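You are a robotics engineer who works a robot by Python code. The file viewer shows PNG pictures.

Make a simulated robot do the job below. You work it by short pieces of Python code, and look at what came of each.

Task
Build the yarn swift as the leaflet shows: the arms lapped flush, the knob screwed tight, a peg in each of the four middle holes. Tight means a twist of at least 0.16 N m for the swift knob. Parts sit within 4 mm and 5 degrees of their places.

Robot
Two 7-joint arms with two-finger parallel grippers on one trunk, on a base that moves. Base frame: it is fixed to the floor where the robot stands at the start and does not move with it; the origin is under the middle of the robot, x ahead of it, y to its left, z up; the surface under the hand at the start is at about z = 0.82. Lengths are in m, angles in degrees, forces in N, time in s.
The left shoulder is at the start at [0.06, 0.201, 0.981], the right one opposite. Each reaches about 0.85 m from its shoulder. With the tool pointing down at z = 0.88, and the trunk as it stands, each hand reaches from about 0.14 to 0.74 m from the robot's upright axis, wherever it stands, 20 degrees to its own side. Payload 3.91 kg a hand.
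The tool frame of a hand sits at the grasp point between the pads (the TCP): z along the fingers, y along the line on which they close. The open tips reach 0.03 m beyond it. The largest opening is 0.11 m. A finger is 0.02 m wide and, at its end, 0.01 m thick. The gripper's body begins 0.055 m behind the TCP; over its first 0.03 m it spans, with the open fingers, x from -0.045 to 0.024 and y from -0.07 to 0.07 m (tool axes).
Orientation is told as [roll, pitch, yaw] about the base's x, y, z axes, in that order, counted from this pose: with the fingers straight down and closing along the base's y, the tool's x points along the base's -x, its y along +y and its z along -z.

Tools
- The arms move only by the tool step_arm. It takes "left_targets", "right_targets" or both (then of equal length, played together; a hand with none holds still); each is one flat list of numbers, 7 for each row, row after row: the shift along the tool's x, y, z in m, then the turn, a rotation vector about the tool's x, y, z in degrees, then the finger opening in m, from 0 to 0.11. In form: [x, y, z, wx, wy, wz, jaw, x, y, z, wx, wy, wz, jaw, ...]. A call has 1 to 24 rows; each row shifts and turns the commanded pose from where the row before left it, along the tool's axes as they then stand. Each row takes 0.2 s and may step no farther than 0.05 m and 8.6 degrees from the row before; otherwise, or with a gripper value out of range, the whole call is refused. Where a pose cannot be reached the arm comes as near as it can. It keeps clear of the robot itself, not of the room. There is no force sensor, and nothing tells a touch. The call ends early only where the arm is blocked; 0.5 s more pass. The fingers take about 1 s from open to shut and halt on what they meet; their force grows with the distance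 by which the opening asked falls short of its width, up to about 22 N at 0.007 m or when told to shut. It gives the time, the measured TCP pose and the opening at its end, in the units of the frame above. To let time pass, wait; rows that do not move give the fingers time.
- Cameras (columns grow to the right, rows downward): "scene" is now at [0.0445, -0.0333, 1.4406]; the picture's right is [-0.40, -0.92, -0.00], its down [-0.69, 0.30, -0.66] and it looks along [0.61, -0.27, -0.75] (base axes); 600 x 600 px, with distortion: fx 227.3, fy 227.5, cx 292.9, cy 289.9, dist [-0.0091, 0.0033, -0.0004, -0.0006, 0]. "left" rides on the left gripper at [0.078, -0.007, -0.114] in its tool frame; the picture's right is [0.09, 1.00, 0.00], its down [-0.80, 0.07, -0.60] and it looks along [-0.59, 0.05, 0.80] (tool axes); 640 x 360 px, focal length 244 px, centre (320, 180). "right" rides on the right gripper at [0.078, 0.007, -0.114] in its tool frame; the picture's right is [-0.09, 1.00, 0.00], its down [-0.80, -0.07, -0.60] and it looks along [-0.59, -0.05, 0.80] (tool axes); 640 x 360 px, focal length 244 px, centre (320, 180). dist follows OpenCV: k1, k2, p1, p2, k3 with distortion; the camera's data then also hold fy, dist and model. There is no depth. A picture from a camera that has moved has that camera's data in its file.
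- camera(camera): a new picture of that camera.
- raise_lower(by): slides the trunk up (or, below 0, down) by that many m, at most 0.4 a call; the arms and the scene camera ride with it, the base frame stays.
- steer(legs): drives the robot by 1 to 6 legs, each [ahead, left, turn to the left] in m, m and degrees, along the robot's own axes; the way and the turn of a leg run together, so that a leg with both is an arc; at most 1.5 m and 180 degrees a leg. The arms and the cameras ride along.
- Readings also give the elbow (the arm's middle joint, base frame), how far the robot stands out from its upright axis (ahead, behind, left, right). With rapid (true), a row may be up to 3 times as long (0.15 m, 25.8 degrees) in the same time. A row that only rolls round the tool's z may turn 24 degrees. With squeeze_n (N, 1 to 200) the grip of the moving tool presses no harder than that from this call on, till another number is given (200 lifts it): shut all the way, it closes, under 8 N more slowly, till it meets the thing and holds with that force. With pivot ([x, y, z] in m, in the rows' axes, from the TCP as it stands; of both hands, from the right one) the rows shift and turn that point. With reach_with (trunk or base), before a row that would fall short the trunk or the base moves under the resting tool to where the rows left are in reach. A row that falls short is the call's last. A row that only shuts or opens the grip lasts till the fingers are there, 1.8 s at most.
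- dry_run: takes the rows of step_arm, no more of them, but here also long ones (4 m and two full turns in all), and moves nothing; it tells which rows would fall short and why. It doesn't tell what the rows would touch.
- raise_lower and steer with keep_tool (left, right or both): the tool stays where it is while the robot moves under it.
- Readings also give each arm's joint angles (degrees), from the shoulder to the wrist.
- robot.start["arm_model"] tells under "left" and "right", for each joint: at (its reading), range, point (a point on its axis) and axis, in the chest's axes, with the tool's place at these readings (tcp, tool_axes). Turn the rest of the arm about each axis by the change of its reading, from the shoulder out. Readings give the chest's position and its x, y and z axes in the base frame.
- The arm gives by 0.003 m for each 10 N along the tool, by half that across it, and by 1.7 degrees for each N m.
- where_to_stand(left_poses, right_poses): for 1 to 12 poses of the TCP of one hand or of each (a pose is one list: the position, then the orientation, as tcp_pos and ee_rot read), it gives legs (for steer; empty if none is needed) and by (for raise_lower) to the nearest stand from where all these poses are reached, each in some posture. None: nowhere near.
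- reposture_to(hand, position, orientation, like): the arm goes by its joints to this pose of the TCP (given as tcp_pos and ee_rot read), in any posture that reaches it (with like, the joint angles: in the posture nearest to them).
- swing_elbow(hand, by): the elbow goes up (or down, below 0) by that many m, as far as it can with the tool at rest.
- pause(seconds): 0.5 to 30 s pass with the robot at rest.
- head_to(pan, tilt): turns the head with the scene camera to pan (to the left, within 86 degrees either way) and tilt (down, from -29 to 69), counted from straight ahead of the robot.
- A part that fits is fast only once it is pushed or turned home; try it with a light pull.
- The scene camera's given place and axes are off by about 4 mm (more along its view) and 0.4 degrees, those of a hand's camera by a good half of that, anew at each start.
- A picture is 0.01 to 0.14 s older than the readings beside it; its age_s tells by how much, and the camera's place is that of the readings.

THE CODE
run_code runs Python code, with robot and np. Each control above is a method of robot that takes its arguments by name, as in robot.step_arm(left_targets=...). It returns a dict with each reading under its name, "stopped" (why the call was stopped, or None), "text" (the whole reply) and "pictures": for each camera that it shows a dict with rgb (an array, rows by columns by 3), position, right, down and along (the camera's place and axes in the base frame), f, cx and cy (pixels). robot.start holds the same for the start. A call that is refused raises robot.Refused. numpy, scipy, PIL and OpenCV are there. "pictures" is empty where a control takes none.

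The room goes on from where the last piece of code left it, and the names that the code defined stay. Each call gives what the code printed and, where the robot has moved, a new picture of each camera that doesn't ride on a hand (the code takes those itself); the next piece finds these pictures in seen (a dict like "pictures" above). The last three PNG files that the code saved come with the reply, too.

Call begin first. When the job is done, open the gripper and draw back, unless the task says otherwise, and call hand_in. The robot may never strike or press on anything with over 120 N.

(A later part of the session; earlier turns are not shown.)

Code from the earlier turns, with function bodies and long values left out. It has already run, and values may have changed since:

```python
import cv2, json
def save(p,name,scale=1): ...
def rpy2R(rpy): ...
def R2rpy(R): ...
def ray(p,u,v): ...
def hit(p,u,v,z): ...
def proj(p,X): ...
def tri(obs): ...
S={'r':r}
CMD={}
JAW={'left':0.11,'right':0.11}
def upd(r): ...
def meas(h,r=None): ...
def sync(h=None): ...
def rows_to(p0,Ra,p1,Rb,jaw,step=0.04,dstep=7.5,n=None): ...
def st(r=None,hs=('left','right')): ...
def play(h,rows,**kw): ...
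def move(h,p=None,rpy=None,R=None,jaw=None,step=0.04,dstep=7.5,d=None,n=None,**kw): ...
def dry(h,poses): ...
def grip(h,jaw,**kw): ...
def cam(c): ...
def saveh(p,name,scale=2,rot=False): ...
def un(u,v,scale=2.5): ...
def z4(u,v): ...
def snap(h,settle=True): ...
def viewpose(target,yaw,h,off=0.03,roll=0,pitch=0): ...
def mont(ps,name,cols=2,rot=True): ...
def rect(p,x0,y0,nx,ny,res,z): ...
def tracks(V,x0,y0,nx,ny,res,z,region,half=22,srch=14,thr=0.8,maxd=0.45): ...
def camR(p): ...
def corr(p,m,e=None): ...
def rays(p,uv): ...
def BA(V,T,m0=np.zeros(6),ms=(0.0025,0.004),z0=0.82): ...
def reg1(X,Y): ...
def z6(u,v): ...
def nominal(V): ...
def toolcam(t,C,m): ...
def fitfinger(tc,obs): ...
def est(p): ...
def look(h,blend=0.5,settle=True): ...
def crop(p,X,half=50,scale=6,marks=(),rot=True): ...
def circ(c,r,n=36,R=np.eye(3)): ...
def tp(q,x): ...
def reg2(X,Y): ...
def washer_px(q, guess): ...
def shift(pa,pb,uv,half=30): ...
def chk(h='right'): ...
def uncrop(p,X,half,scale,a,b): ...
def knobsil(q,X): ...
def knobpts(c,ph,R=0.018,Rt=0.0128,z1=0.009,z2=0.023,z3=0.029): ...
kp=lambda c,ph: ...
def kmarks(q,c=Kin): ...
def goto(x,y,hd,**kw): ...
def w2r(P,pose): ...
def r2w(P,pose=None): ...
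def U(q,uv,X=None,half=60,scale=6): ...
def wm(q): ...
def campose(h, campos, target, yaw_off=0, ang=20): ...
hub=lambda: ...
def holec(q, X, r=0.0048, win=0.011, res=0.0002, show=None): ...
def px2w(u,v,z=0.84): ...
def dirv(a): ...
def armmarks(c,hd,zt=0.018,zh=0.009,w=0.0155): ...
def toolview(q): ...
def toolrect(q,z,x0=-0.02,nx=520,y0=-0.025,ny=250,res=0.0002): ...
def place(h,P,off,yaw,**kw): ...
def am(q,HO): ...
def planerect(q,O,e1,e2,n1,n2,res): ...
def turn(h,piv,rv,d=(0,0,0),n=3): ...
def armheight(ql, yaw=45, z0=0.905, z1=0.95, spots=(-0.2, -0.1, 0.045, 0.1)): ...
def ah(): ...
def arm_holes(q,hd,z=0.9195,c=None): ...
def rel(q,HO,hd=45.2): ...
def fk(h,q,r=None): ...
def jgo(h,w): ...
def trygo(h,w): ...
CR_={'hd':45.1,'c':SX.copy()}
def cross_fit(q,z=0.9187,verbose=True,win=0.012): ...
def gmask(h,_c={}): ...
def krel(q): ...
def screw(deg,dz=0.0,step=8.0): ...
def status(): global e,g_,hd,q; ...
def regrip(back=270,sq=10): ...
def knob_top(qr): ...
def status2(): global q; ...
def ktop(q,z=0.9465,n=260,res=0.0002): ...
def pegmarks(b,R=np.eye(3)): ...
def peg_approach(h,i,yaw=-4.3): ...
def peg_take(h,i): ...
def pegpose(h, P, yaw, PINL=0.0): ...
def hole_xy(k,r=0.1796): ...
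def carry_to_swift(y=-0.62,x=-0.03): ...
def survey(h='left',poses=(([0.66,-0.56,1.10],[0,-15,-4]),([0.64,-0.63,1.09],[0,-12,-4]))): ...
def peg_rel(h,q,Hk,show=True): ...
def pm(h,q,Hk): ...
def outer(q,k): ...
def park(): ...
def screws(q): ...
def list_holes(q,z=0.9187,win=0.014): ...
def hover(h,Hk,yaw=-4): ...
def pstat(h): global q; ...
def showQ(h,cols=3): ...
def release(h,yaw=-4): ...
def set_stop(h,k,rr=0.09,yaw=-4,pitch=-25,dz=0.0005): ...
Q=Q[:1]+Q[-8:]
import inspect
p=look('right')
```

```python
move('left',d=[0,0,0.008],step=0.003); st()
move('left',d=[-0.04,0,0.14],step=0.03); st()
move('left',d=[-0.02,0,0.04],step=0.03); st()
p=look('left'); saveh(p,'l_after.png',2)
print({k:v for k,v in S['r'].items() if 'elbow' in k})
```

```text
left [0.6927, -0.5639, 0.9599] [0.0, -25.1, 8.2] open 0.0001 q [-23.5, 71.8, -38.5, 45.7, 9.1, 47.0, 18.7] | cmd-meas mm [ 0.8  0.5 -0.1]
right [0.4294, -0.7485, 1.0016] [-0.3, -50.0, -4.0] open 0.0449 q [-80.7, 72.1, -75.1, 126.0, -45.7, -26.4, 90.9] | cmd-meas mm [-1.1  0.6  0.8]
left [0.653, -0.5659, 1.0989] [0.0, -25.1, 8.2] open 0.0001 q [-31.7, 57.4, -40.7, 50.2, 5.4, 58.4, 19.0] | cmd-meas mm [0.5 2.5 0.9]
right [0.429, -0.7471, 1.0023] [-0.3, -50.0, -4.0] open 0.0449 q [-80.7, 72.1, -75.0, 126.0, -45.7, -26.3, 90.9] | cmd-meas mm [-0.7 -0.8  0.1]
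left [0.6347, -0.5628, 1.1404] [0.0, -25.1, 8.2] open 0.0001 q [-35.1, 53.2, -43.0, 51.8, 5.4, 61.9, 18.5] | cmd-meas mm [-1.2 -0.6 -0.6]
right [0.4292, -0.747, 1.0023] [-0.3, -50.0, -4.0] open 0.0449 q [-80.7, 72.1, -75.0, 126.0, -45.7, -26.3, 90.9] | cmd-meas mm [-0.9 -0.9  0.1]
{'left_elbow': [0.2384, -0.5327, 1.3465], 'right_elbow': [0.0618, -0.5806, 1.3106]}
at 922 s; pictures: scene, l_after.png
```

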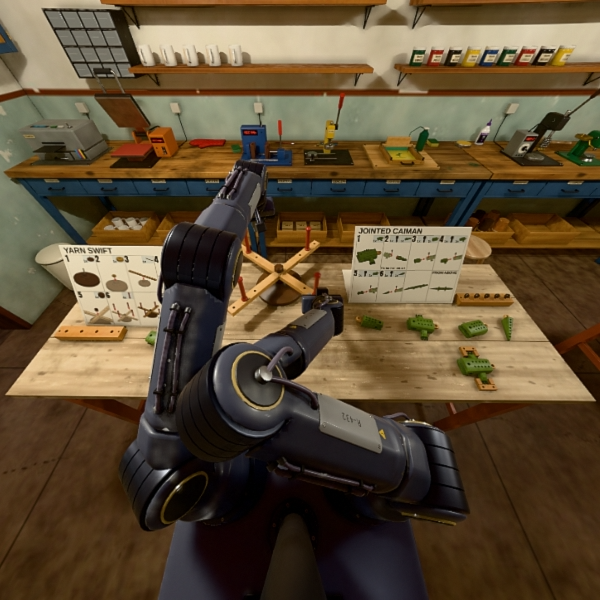

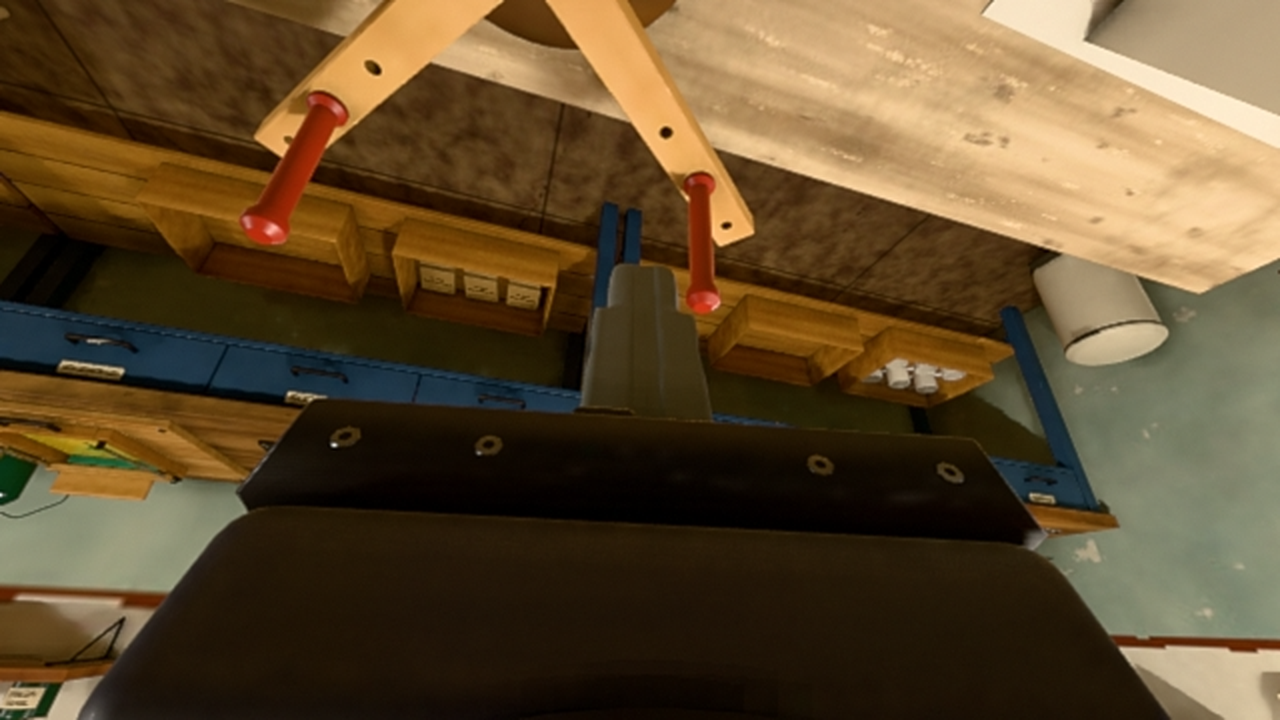

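```python
goto(-0.18,-0.626,-4.3); st()
print(dry('right',[(CMD['right'][0]+[0.03,-0.05,0.11],[0,-25,-4])]))
```

```text
None [-0.1812, -0.6294, -4.1] 0.0001 0.0449
left [0.5092, -0.5565, 1.1386] [0.1, -25.0, 8.0] open 0.0001 q [-34.9, 53.5, -43.0, 51.5, 5.5, 62.0, 18.4] | cmd-meas mm [0. 0. 0.]
right [0.3013, -0.7413, 0.9997] [-0.3, -50.0, -4.1] open 0.0449 q [-80.5, 72.2, -74.9, 125.8, -45.7, -26.3, 90.9] | cmd-meas mm [0. 0. 0.]
every row is in reach
{'stopped': None, 'text': 'every row is in reach', 'every row is in reach': '', 'pictures': {}}
at 924 s; pictures: scene
```

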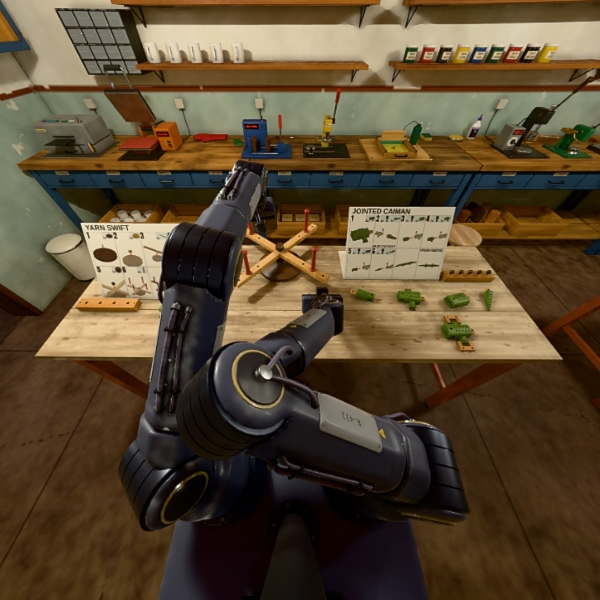

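```python
move('right',CMD['right'][0]+[0.02,-0.06,0.10],[0,-25,-4],step=0.025); st()
print(S['r']['left_elbow'],S['r']['right_elbow'])
move('left',[0.42,-0.47,1.16],[0,-25,-4],step=0.025,jaw=0.06); st()
print(S['r']['left_elbow'],S['r']['right_elbow'])
p=look('left'); saveh(p,'l_after.png',2)
```

```text
left [0.5051, -0.5551, 1.1392] [0.0, -25.2, 7.8] open 0.0001 q [-35.1, 53.2, -43.1, 51.9, 5.5, 61.8, 18.4] | cmd-meas mm [ 4.1 -1.4 -0.6]
right [0.3192, -0.7994, 1.1022] [0.1, -25.2, -4.2] open 0.0449 q [-72.1, 59.1, -92.1, 101.7, -125.1, -54.3, 147.9] | cmd-meas mm [ 2.1 -1.9 -2.5]
[0.1087, -0.5254, 1.3471] [-0.0362, -0.6383, 1.3595]
left [0.4187, -0.4685, 1.1608] [-0.3, -24.9, -4.0] open 0.0599 q [-38.7, 30.0, -42.4, 79.4, -0.3, 52.5, 0.4] | cmd-meas mm [ 1.3 -1.5 -0.8]
right [0.3193, -0.7991, 1.1023] [0.1, -25.2, -4.2] open 0.0449 q [-71.9, 59.1, -92.1, 101.6, -125.0, -54.3, 147.9] | cmd-meas mm [ 2.  -2.2 -2.6]
[0.0283, -0.4395, 1.4153] [-0.0362, -0.6383, 1.3595]
at 928 s; pictures: scene, l_after.png
```

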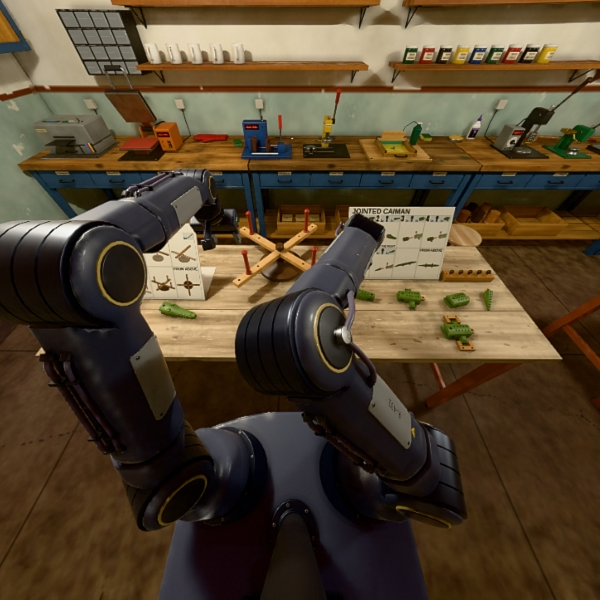

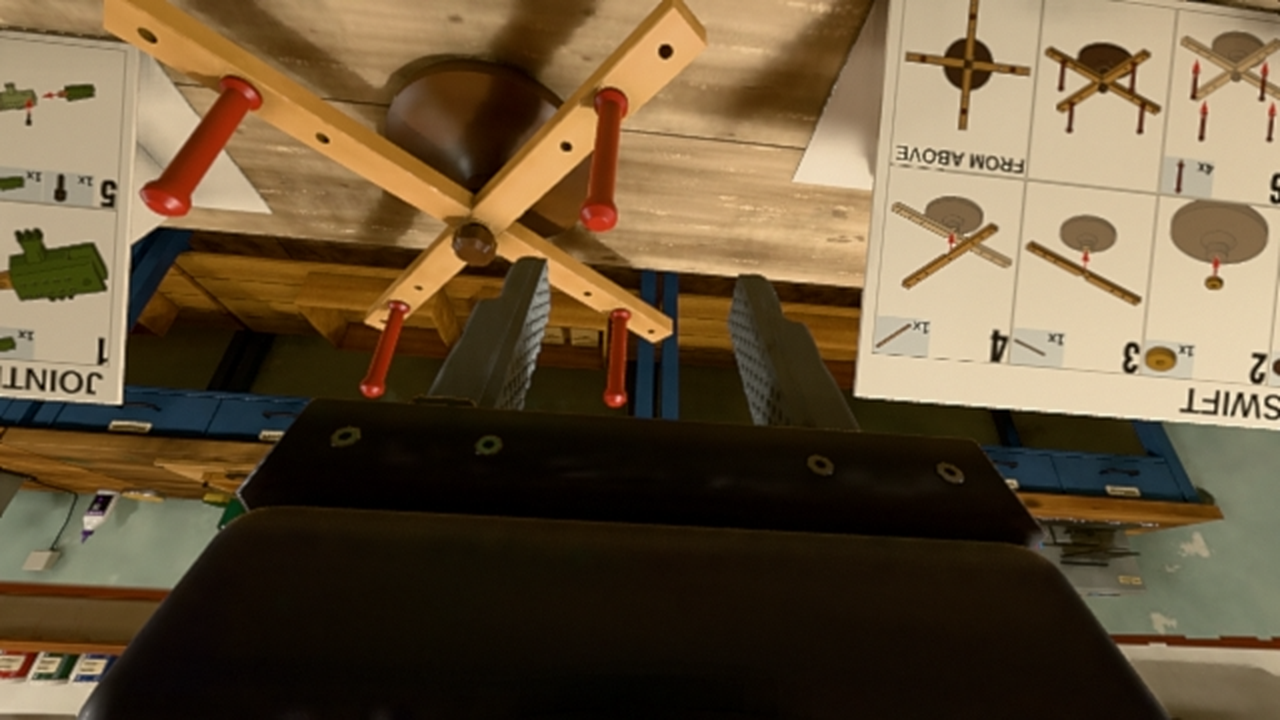

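```python
V=[p]
q=look('right'); V.append(q); saveh(q,'r_view.png',2)
move('left',[0.38,-0.50,1.06],[0,-40,-15],step=0.025); st()
q=look('left'); V.append(q); saveh(q,'l_view2.png',2)
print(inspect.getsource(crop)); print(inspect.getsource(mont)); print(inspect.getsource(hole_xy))
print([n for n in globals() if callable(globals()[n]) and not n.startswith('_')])
```

```text
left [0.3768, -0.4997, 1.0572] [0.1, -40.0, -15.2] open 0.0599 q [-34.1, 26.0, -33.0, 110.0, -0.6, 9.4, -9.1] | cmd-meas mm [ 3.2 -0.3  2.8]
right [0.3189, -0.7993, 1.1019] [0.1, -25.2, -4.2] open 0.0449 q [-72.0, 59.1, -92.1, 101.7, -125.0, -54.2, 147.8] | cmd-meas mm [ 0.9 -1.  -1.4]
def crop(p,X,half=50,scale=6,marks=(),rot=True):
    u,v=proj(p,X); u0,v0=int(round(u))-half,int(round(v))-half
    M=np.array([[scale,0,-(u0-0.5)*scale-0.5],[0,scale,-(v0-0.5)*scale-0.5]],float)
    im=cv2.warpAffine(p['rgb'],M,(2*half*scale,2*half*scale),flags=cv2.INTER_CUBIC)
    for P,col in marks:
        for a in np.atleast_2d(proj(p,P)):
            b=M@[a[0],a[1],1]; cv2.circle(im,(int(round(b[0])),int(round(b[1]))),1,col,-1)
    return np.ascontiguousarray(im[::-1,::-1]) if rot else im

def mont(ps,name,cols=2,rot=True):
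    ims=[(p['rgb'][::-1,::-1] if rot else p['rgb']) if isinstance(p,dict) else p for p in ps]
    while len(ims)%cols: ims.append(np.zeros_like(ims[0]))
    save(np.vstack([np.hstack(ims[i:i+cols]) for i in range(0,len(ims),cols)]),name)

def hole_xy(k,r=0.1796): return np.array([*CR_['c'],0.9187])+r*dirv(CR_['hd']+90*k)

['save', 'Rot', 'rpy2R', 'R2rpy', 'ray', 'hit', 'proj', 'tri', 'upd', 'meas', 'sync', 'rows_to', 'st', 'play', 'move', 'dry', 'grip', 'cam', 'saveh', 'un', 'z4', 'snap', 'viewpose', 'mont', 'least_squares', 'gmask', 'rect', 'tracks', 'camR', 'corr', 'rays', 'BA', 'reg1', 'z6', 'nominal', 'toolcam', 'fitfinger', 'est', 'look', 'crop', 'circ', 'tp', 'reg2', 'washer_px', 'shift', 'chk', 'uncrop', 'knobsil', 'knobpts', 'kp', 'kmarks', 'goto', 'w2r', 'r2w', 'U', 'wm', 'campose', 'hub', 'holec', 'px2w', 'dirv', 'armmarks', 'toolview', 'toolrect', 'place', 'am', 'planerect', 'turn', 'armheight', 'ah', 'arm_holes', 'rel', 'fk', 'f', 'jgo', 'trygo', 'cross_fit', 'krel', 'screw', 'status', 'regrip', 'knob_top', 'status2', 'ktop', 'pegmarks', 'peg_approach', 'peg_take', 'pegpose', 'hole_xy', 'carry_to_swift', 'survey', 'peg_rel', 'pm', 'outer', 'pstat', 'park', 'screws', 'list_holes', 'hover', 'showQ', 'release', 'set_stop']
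at 930 s; pictures: scene, r_view.png, l_view2.png
```

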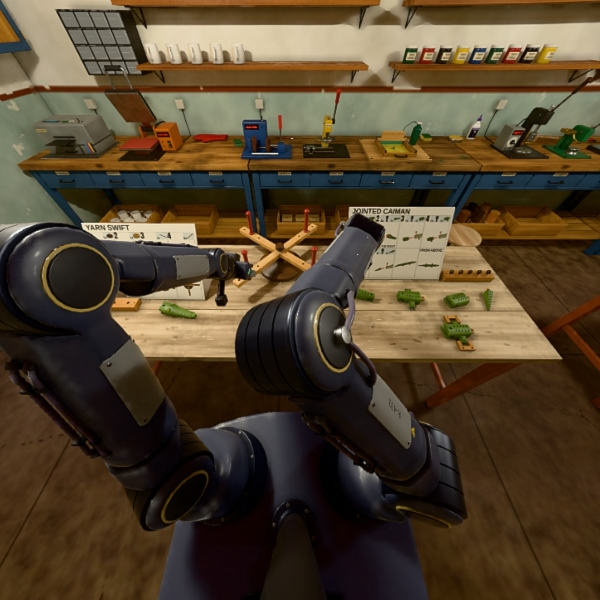

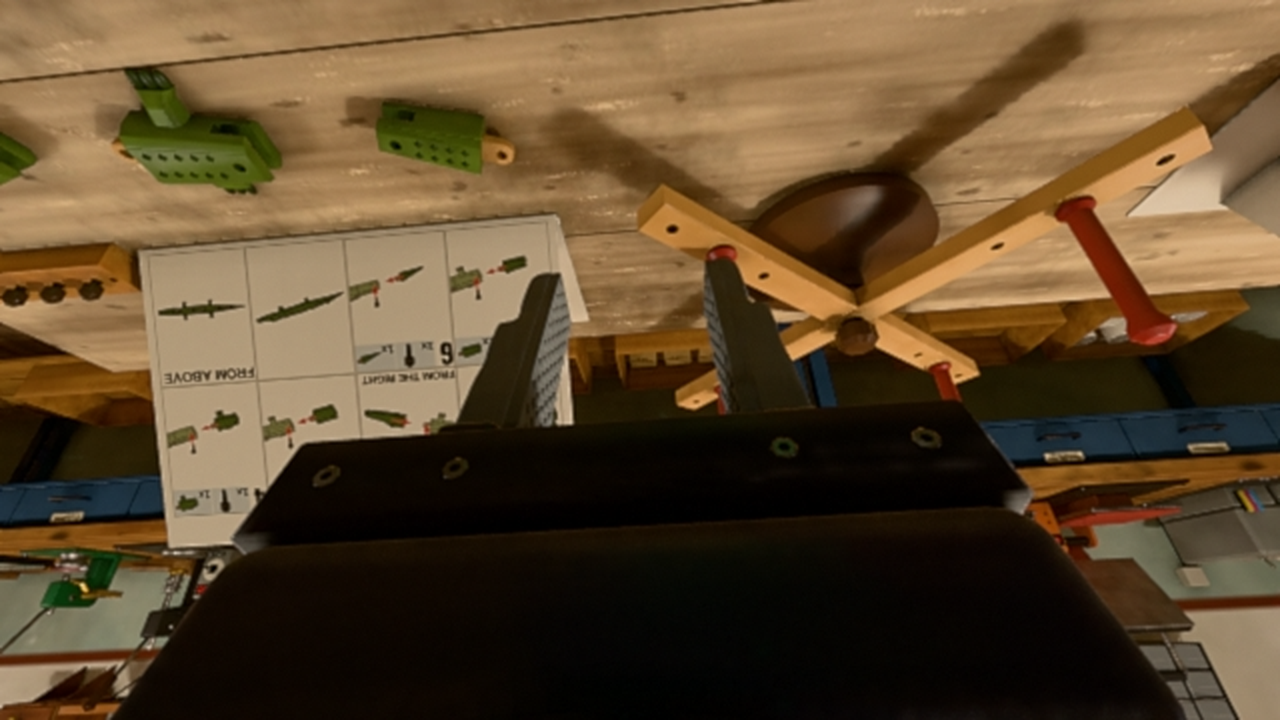

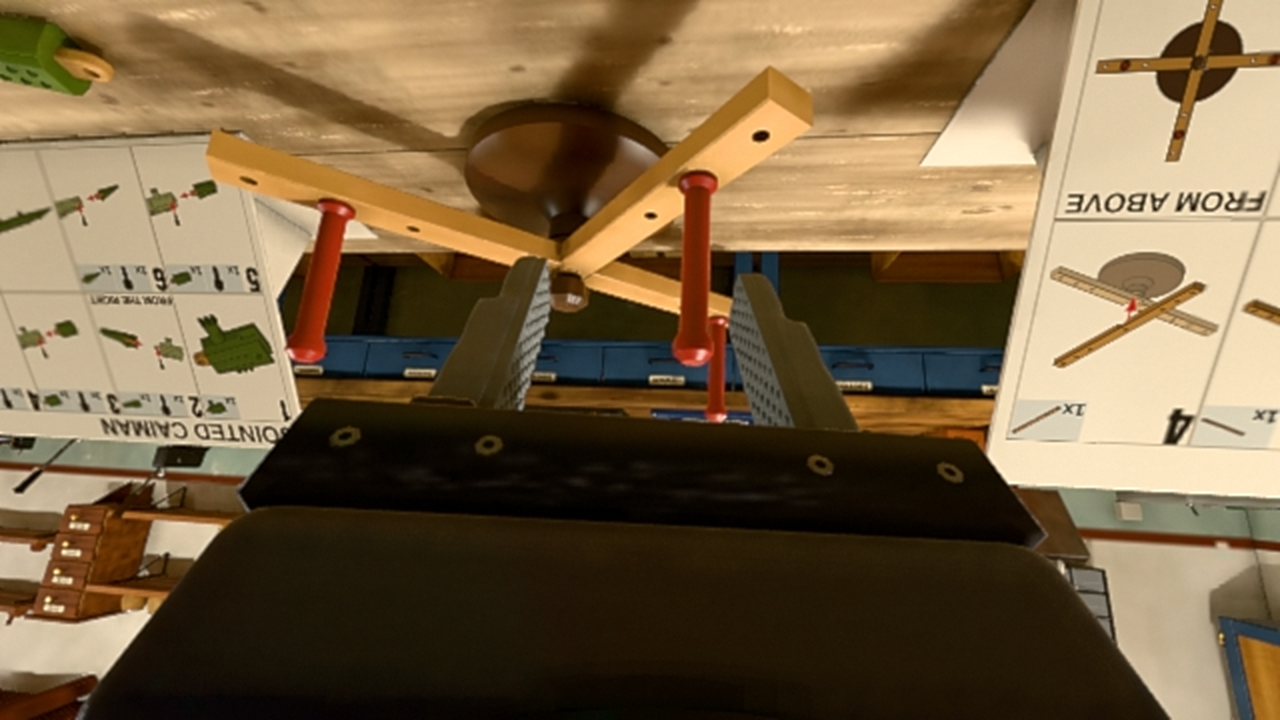

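```python
move('right',[0.38,-0.80,1.15],[0,-27,12],step=0.025,jaw=0.08); st()
q=look('right'); V.append(q); saveh(q,'r_view.png',2)
print(CR_)
ims=[]
for vv in (V[0],V[3]):
    for k in range(4):
        H=hole_xy(k)
        marks=[(np.array([H+[0,0,z] for z in np.linspace(0,0.11,12)]),(0,255,0))]
        ims.append(crop(vv,H+[0,0,0.055],half=48,scale=4,marks=marks))
mont(ims,'pegs.png',cols=4)
```

```text
left [0.3768, -0.4998, 1.0574] [0.1, -40.0, -15.2] open 0.0599 q [-34.1, 25.9, -33.0, 110.0, -0.7, 9.5, -9.1] | cmd-meas mm [1.8 0.1 1.3]
right [0.3795, -0.7968, 1.1506] [0.0, -26.8, 12.0] open 0.0801 q [-61.2, 53.9, -86.3, 84.6, -126.7, -61.9, 137.0] | cmd-meas mm [ 0.5 -3.2 -0.6]
{'hd': 44.7, 'c': array([ 0.6343, -0.6255])}
at 932 s; pictures: scene, r_view.png, pegs.png
```

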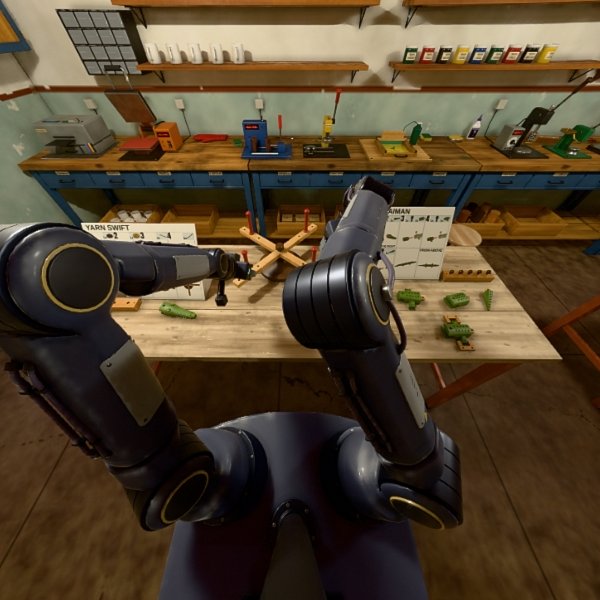

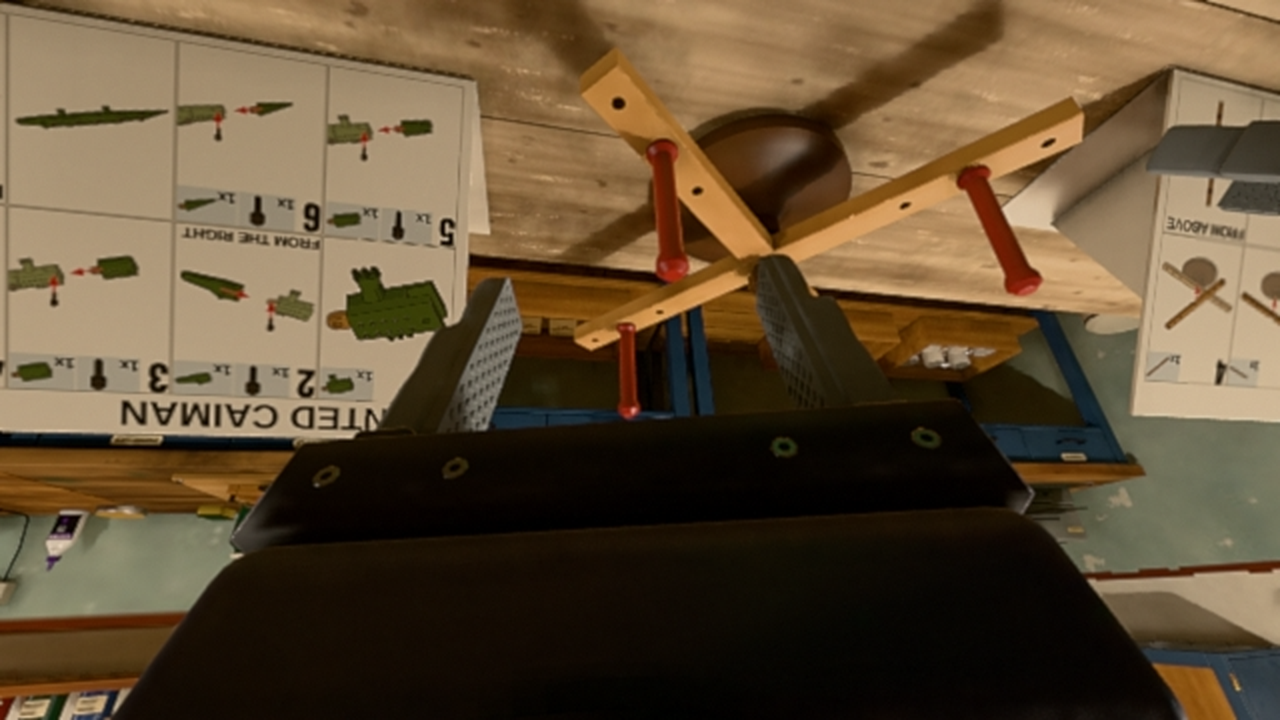

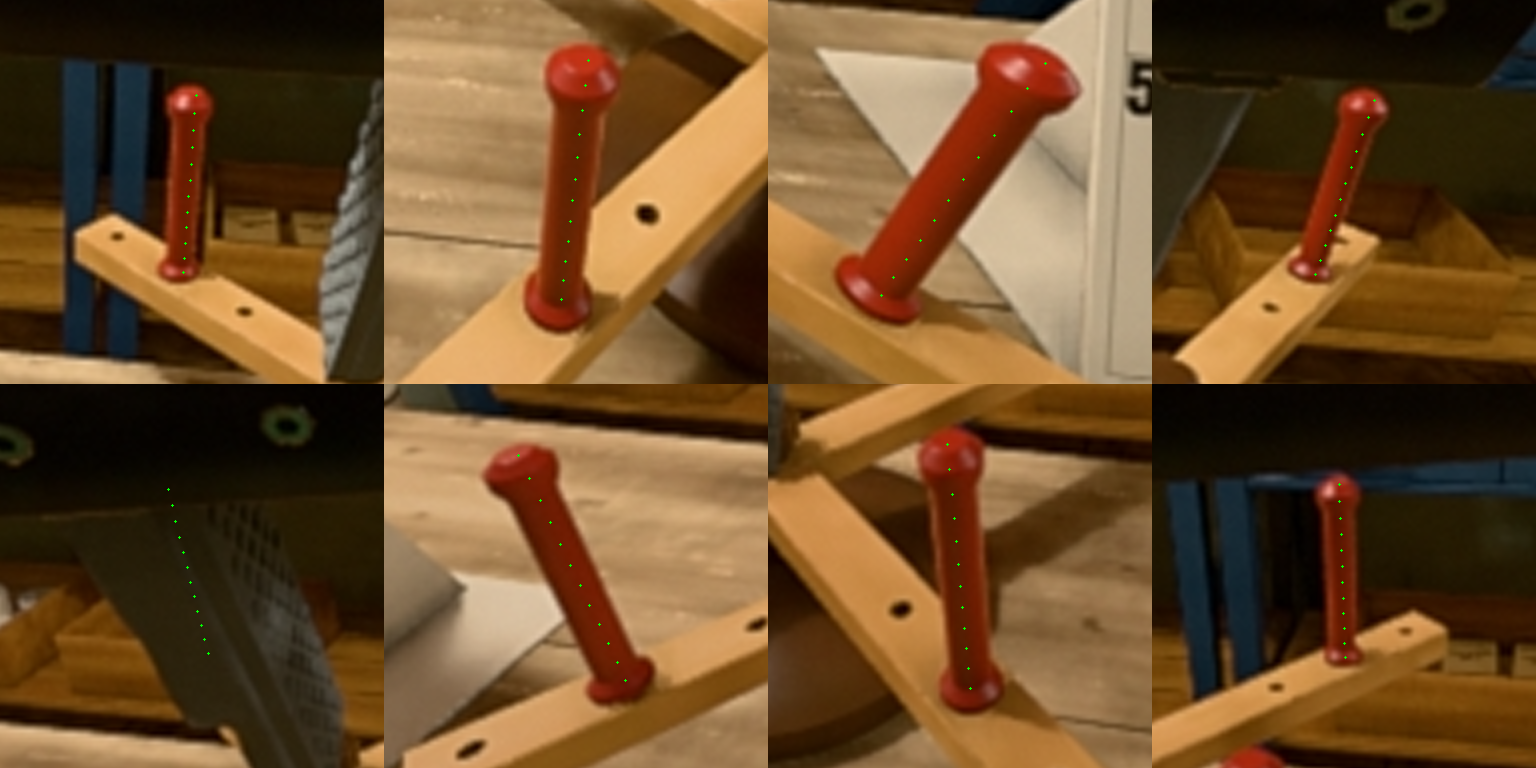

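```python
move('left',[0.36,-0.53,1.05],[0,-45,-18],step=0.025,jaw=0.1)
q=look('left'); V.append(q)
C=np.array([0.6343,-0.6255,0.92])
ims=[crop(q,C,half=45,scale=7),crop(V[0],C,half=45,scale=7)]
mont(ims,'knob.png',cols=2)
move('left',r2w([0.47,0.2,1.09]),[0,-25,-4],step=0.03,jaw=0.08)
move('right',r2w([0.47,-0.24,1.11]),[0,-25,-4],step=0.03,jaw=0.08); st()
robot.pause(seconds=2)
s=cam('scene'); im=s['rgb'][170:400,20:580]; save(cv2.resize(im,None,fx=2.5,fy=2.5,interpolation=cv2.INTER_CUBIC),'final_scene.png')
q=look('left'); saveh(q,'final_left.png',2)
```

```text
left [0.301, -0.4664, 1.0892] [0.2, -25.0, -4.0] open 0.0804 q [-64.8, 21.7, -64.6, 112.4, -2.8, 33.5, 3.8] | cmd-meas mm [0.8 2.9 0.8]
right [0.2718, -0.9026, 1.1116] [0.4, -25.0, -4.0] open 0.0801 q [-68.7, 47.7, -99.6, 109.0, -128.9, -52.9, 132.0] | cmd-meas mm [-1.5  0.3 -1.6]
at 939 s; pictures: scene, knob.png, final_scene.png, final_left.png
```

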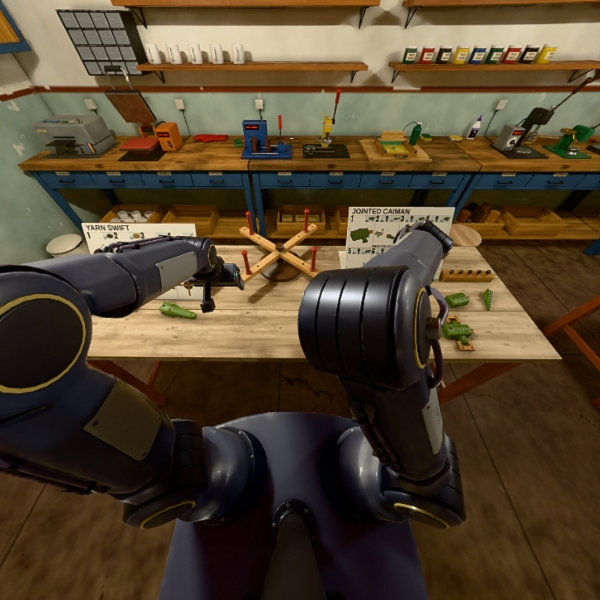

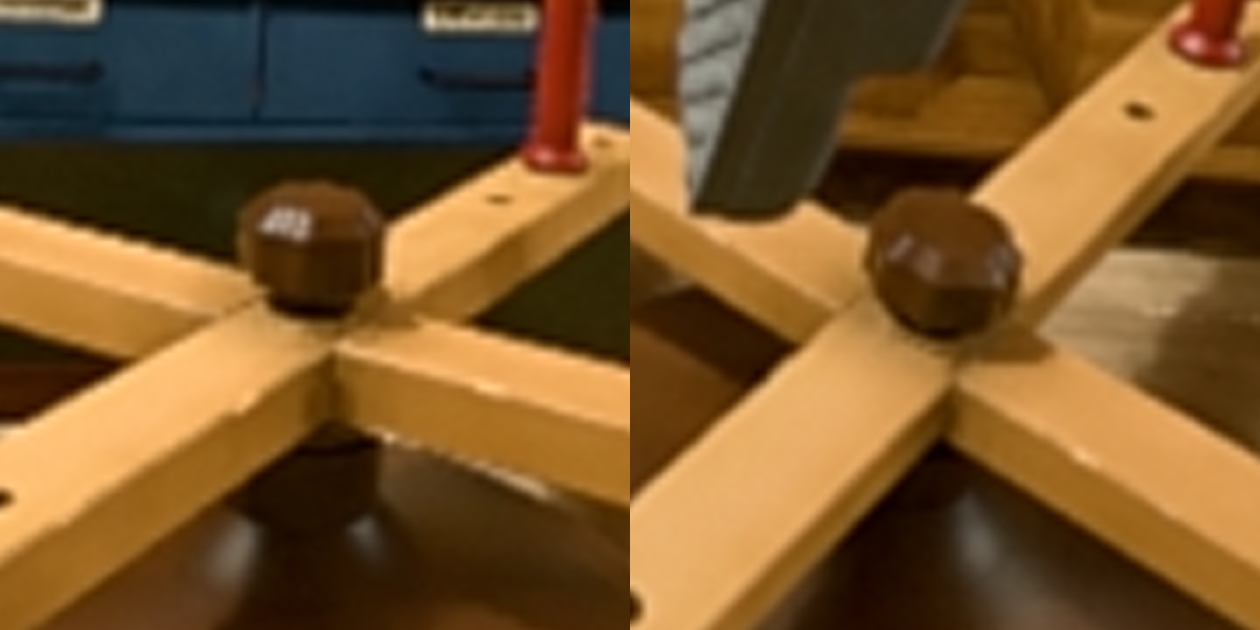

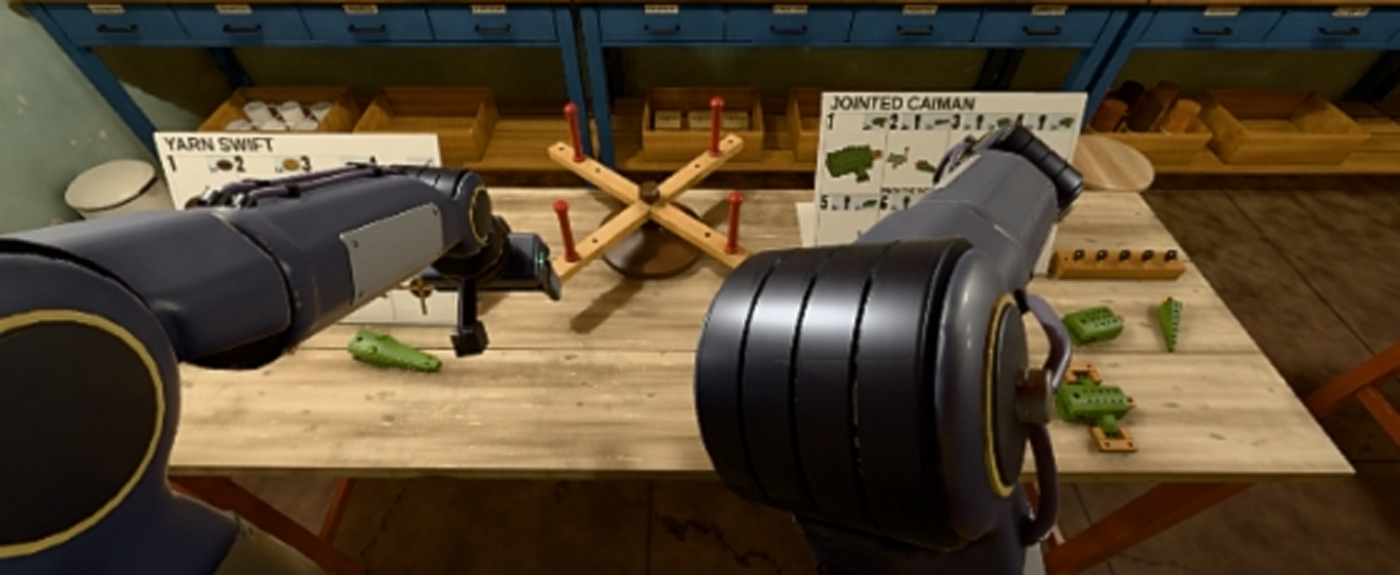

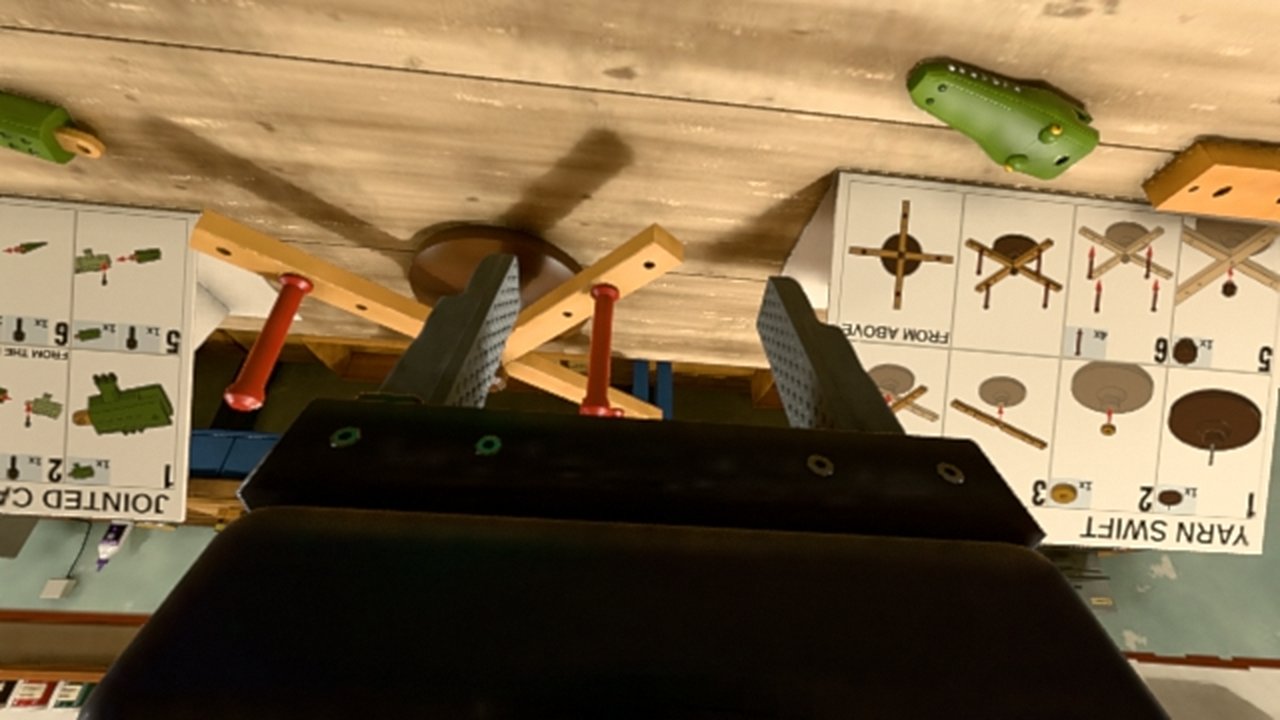

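Request:
hand_in()

```text
Handed in.
```

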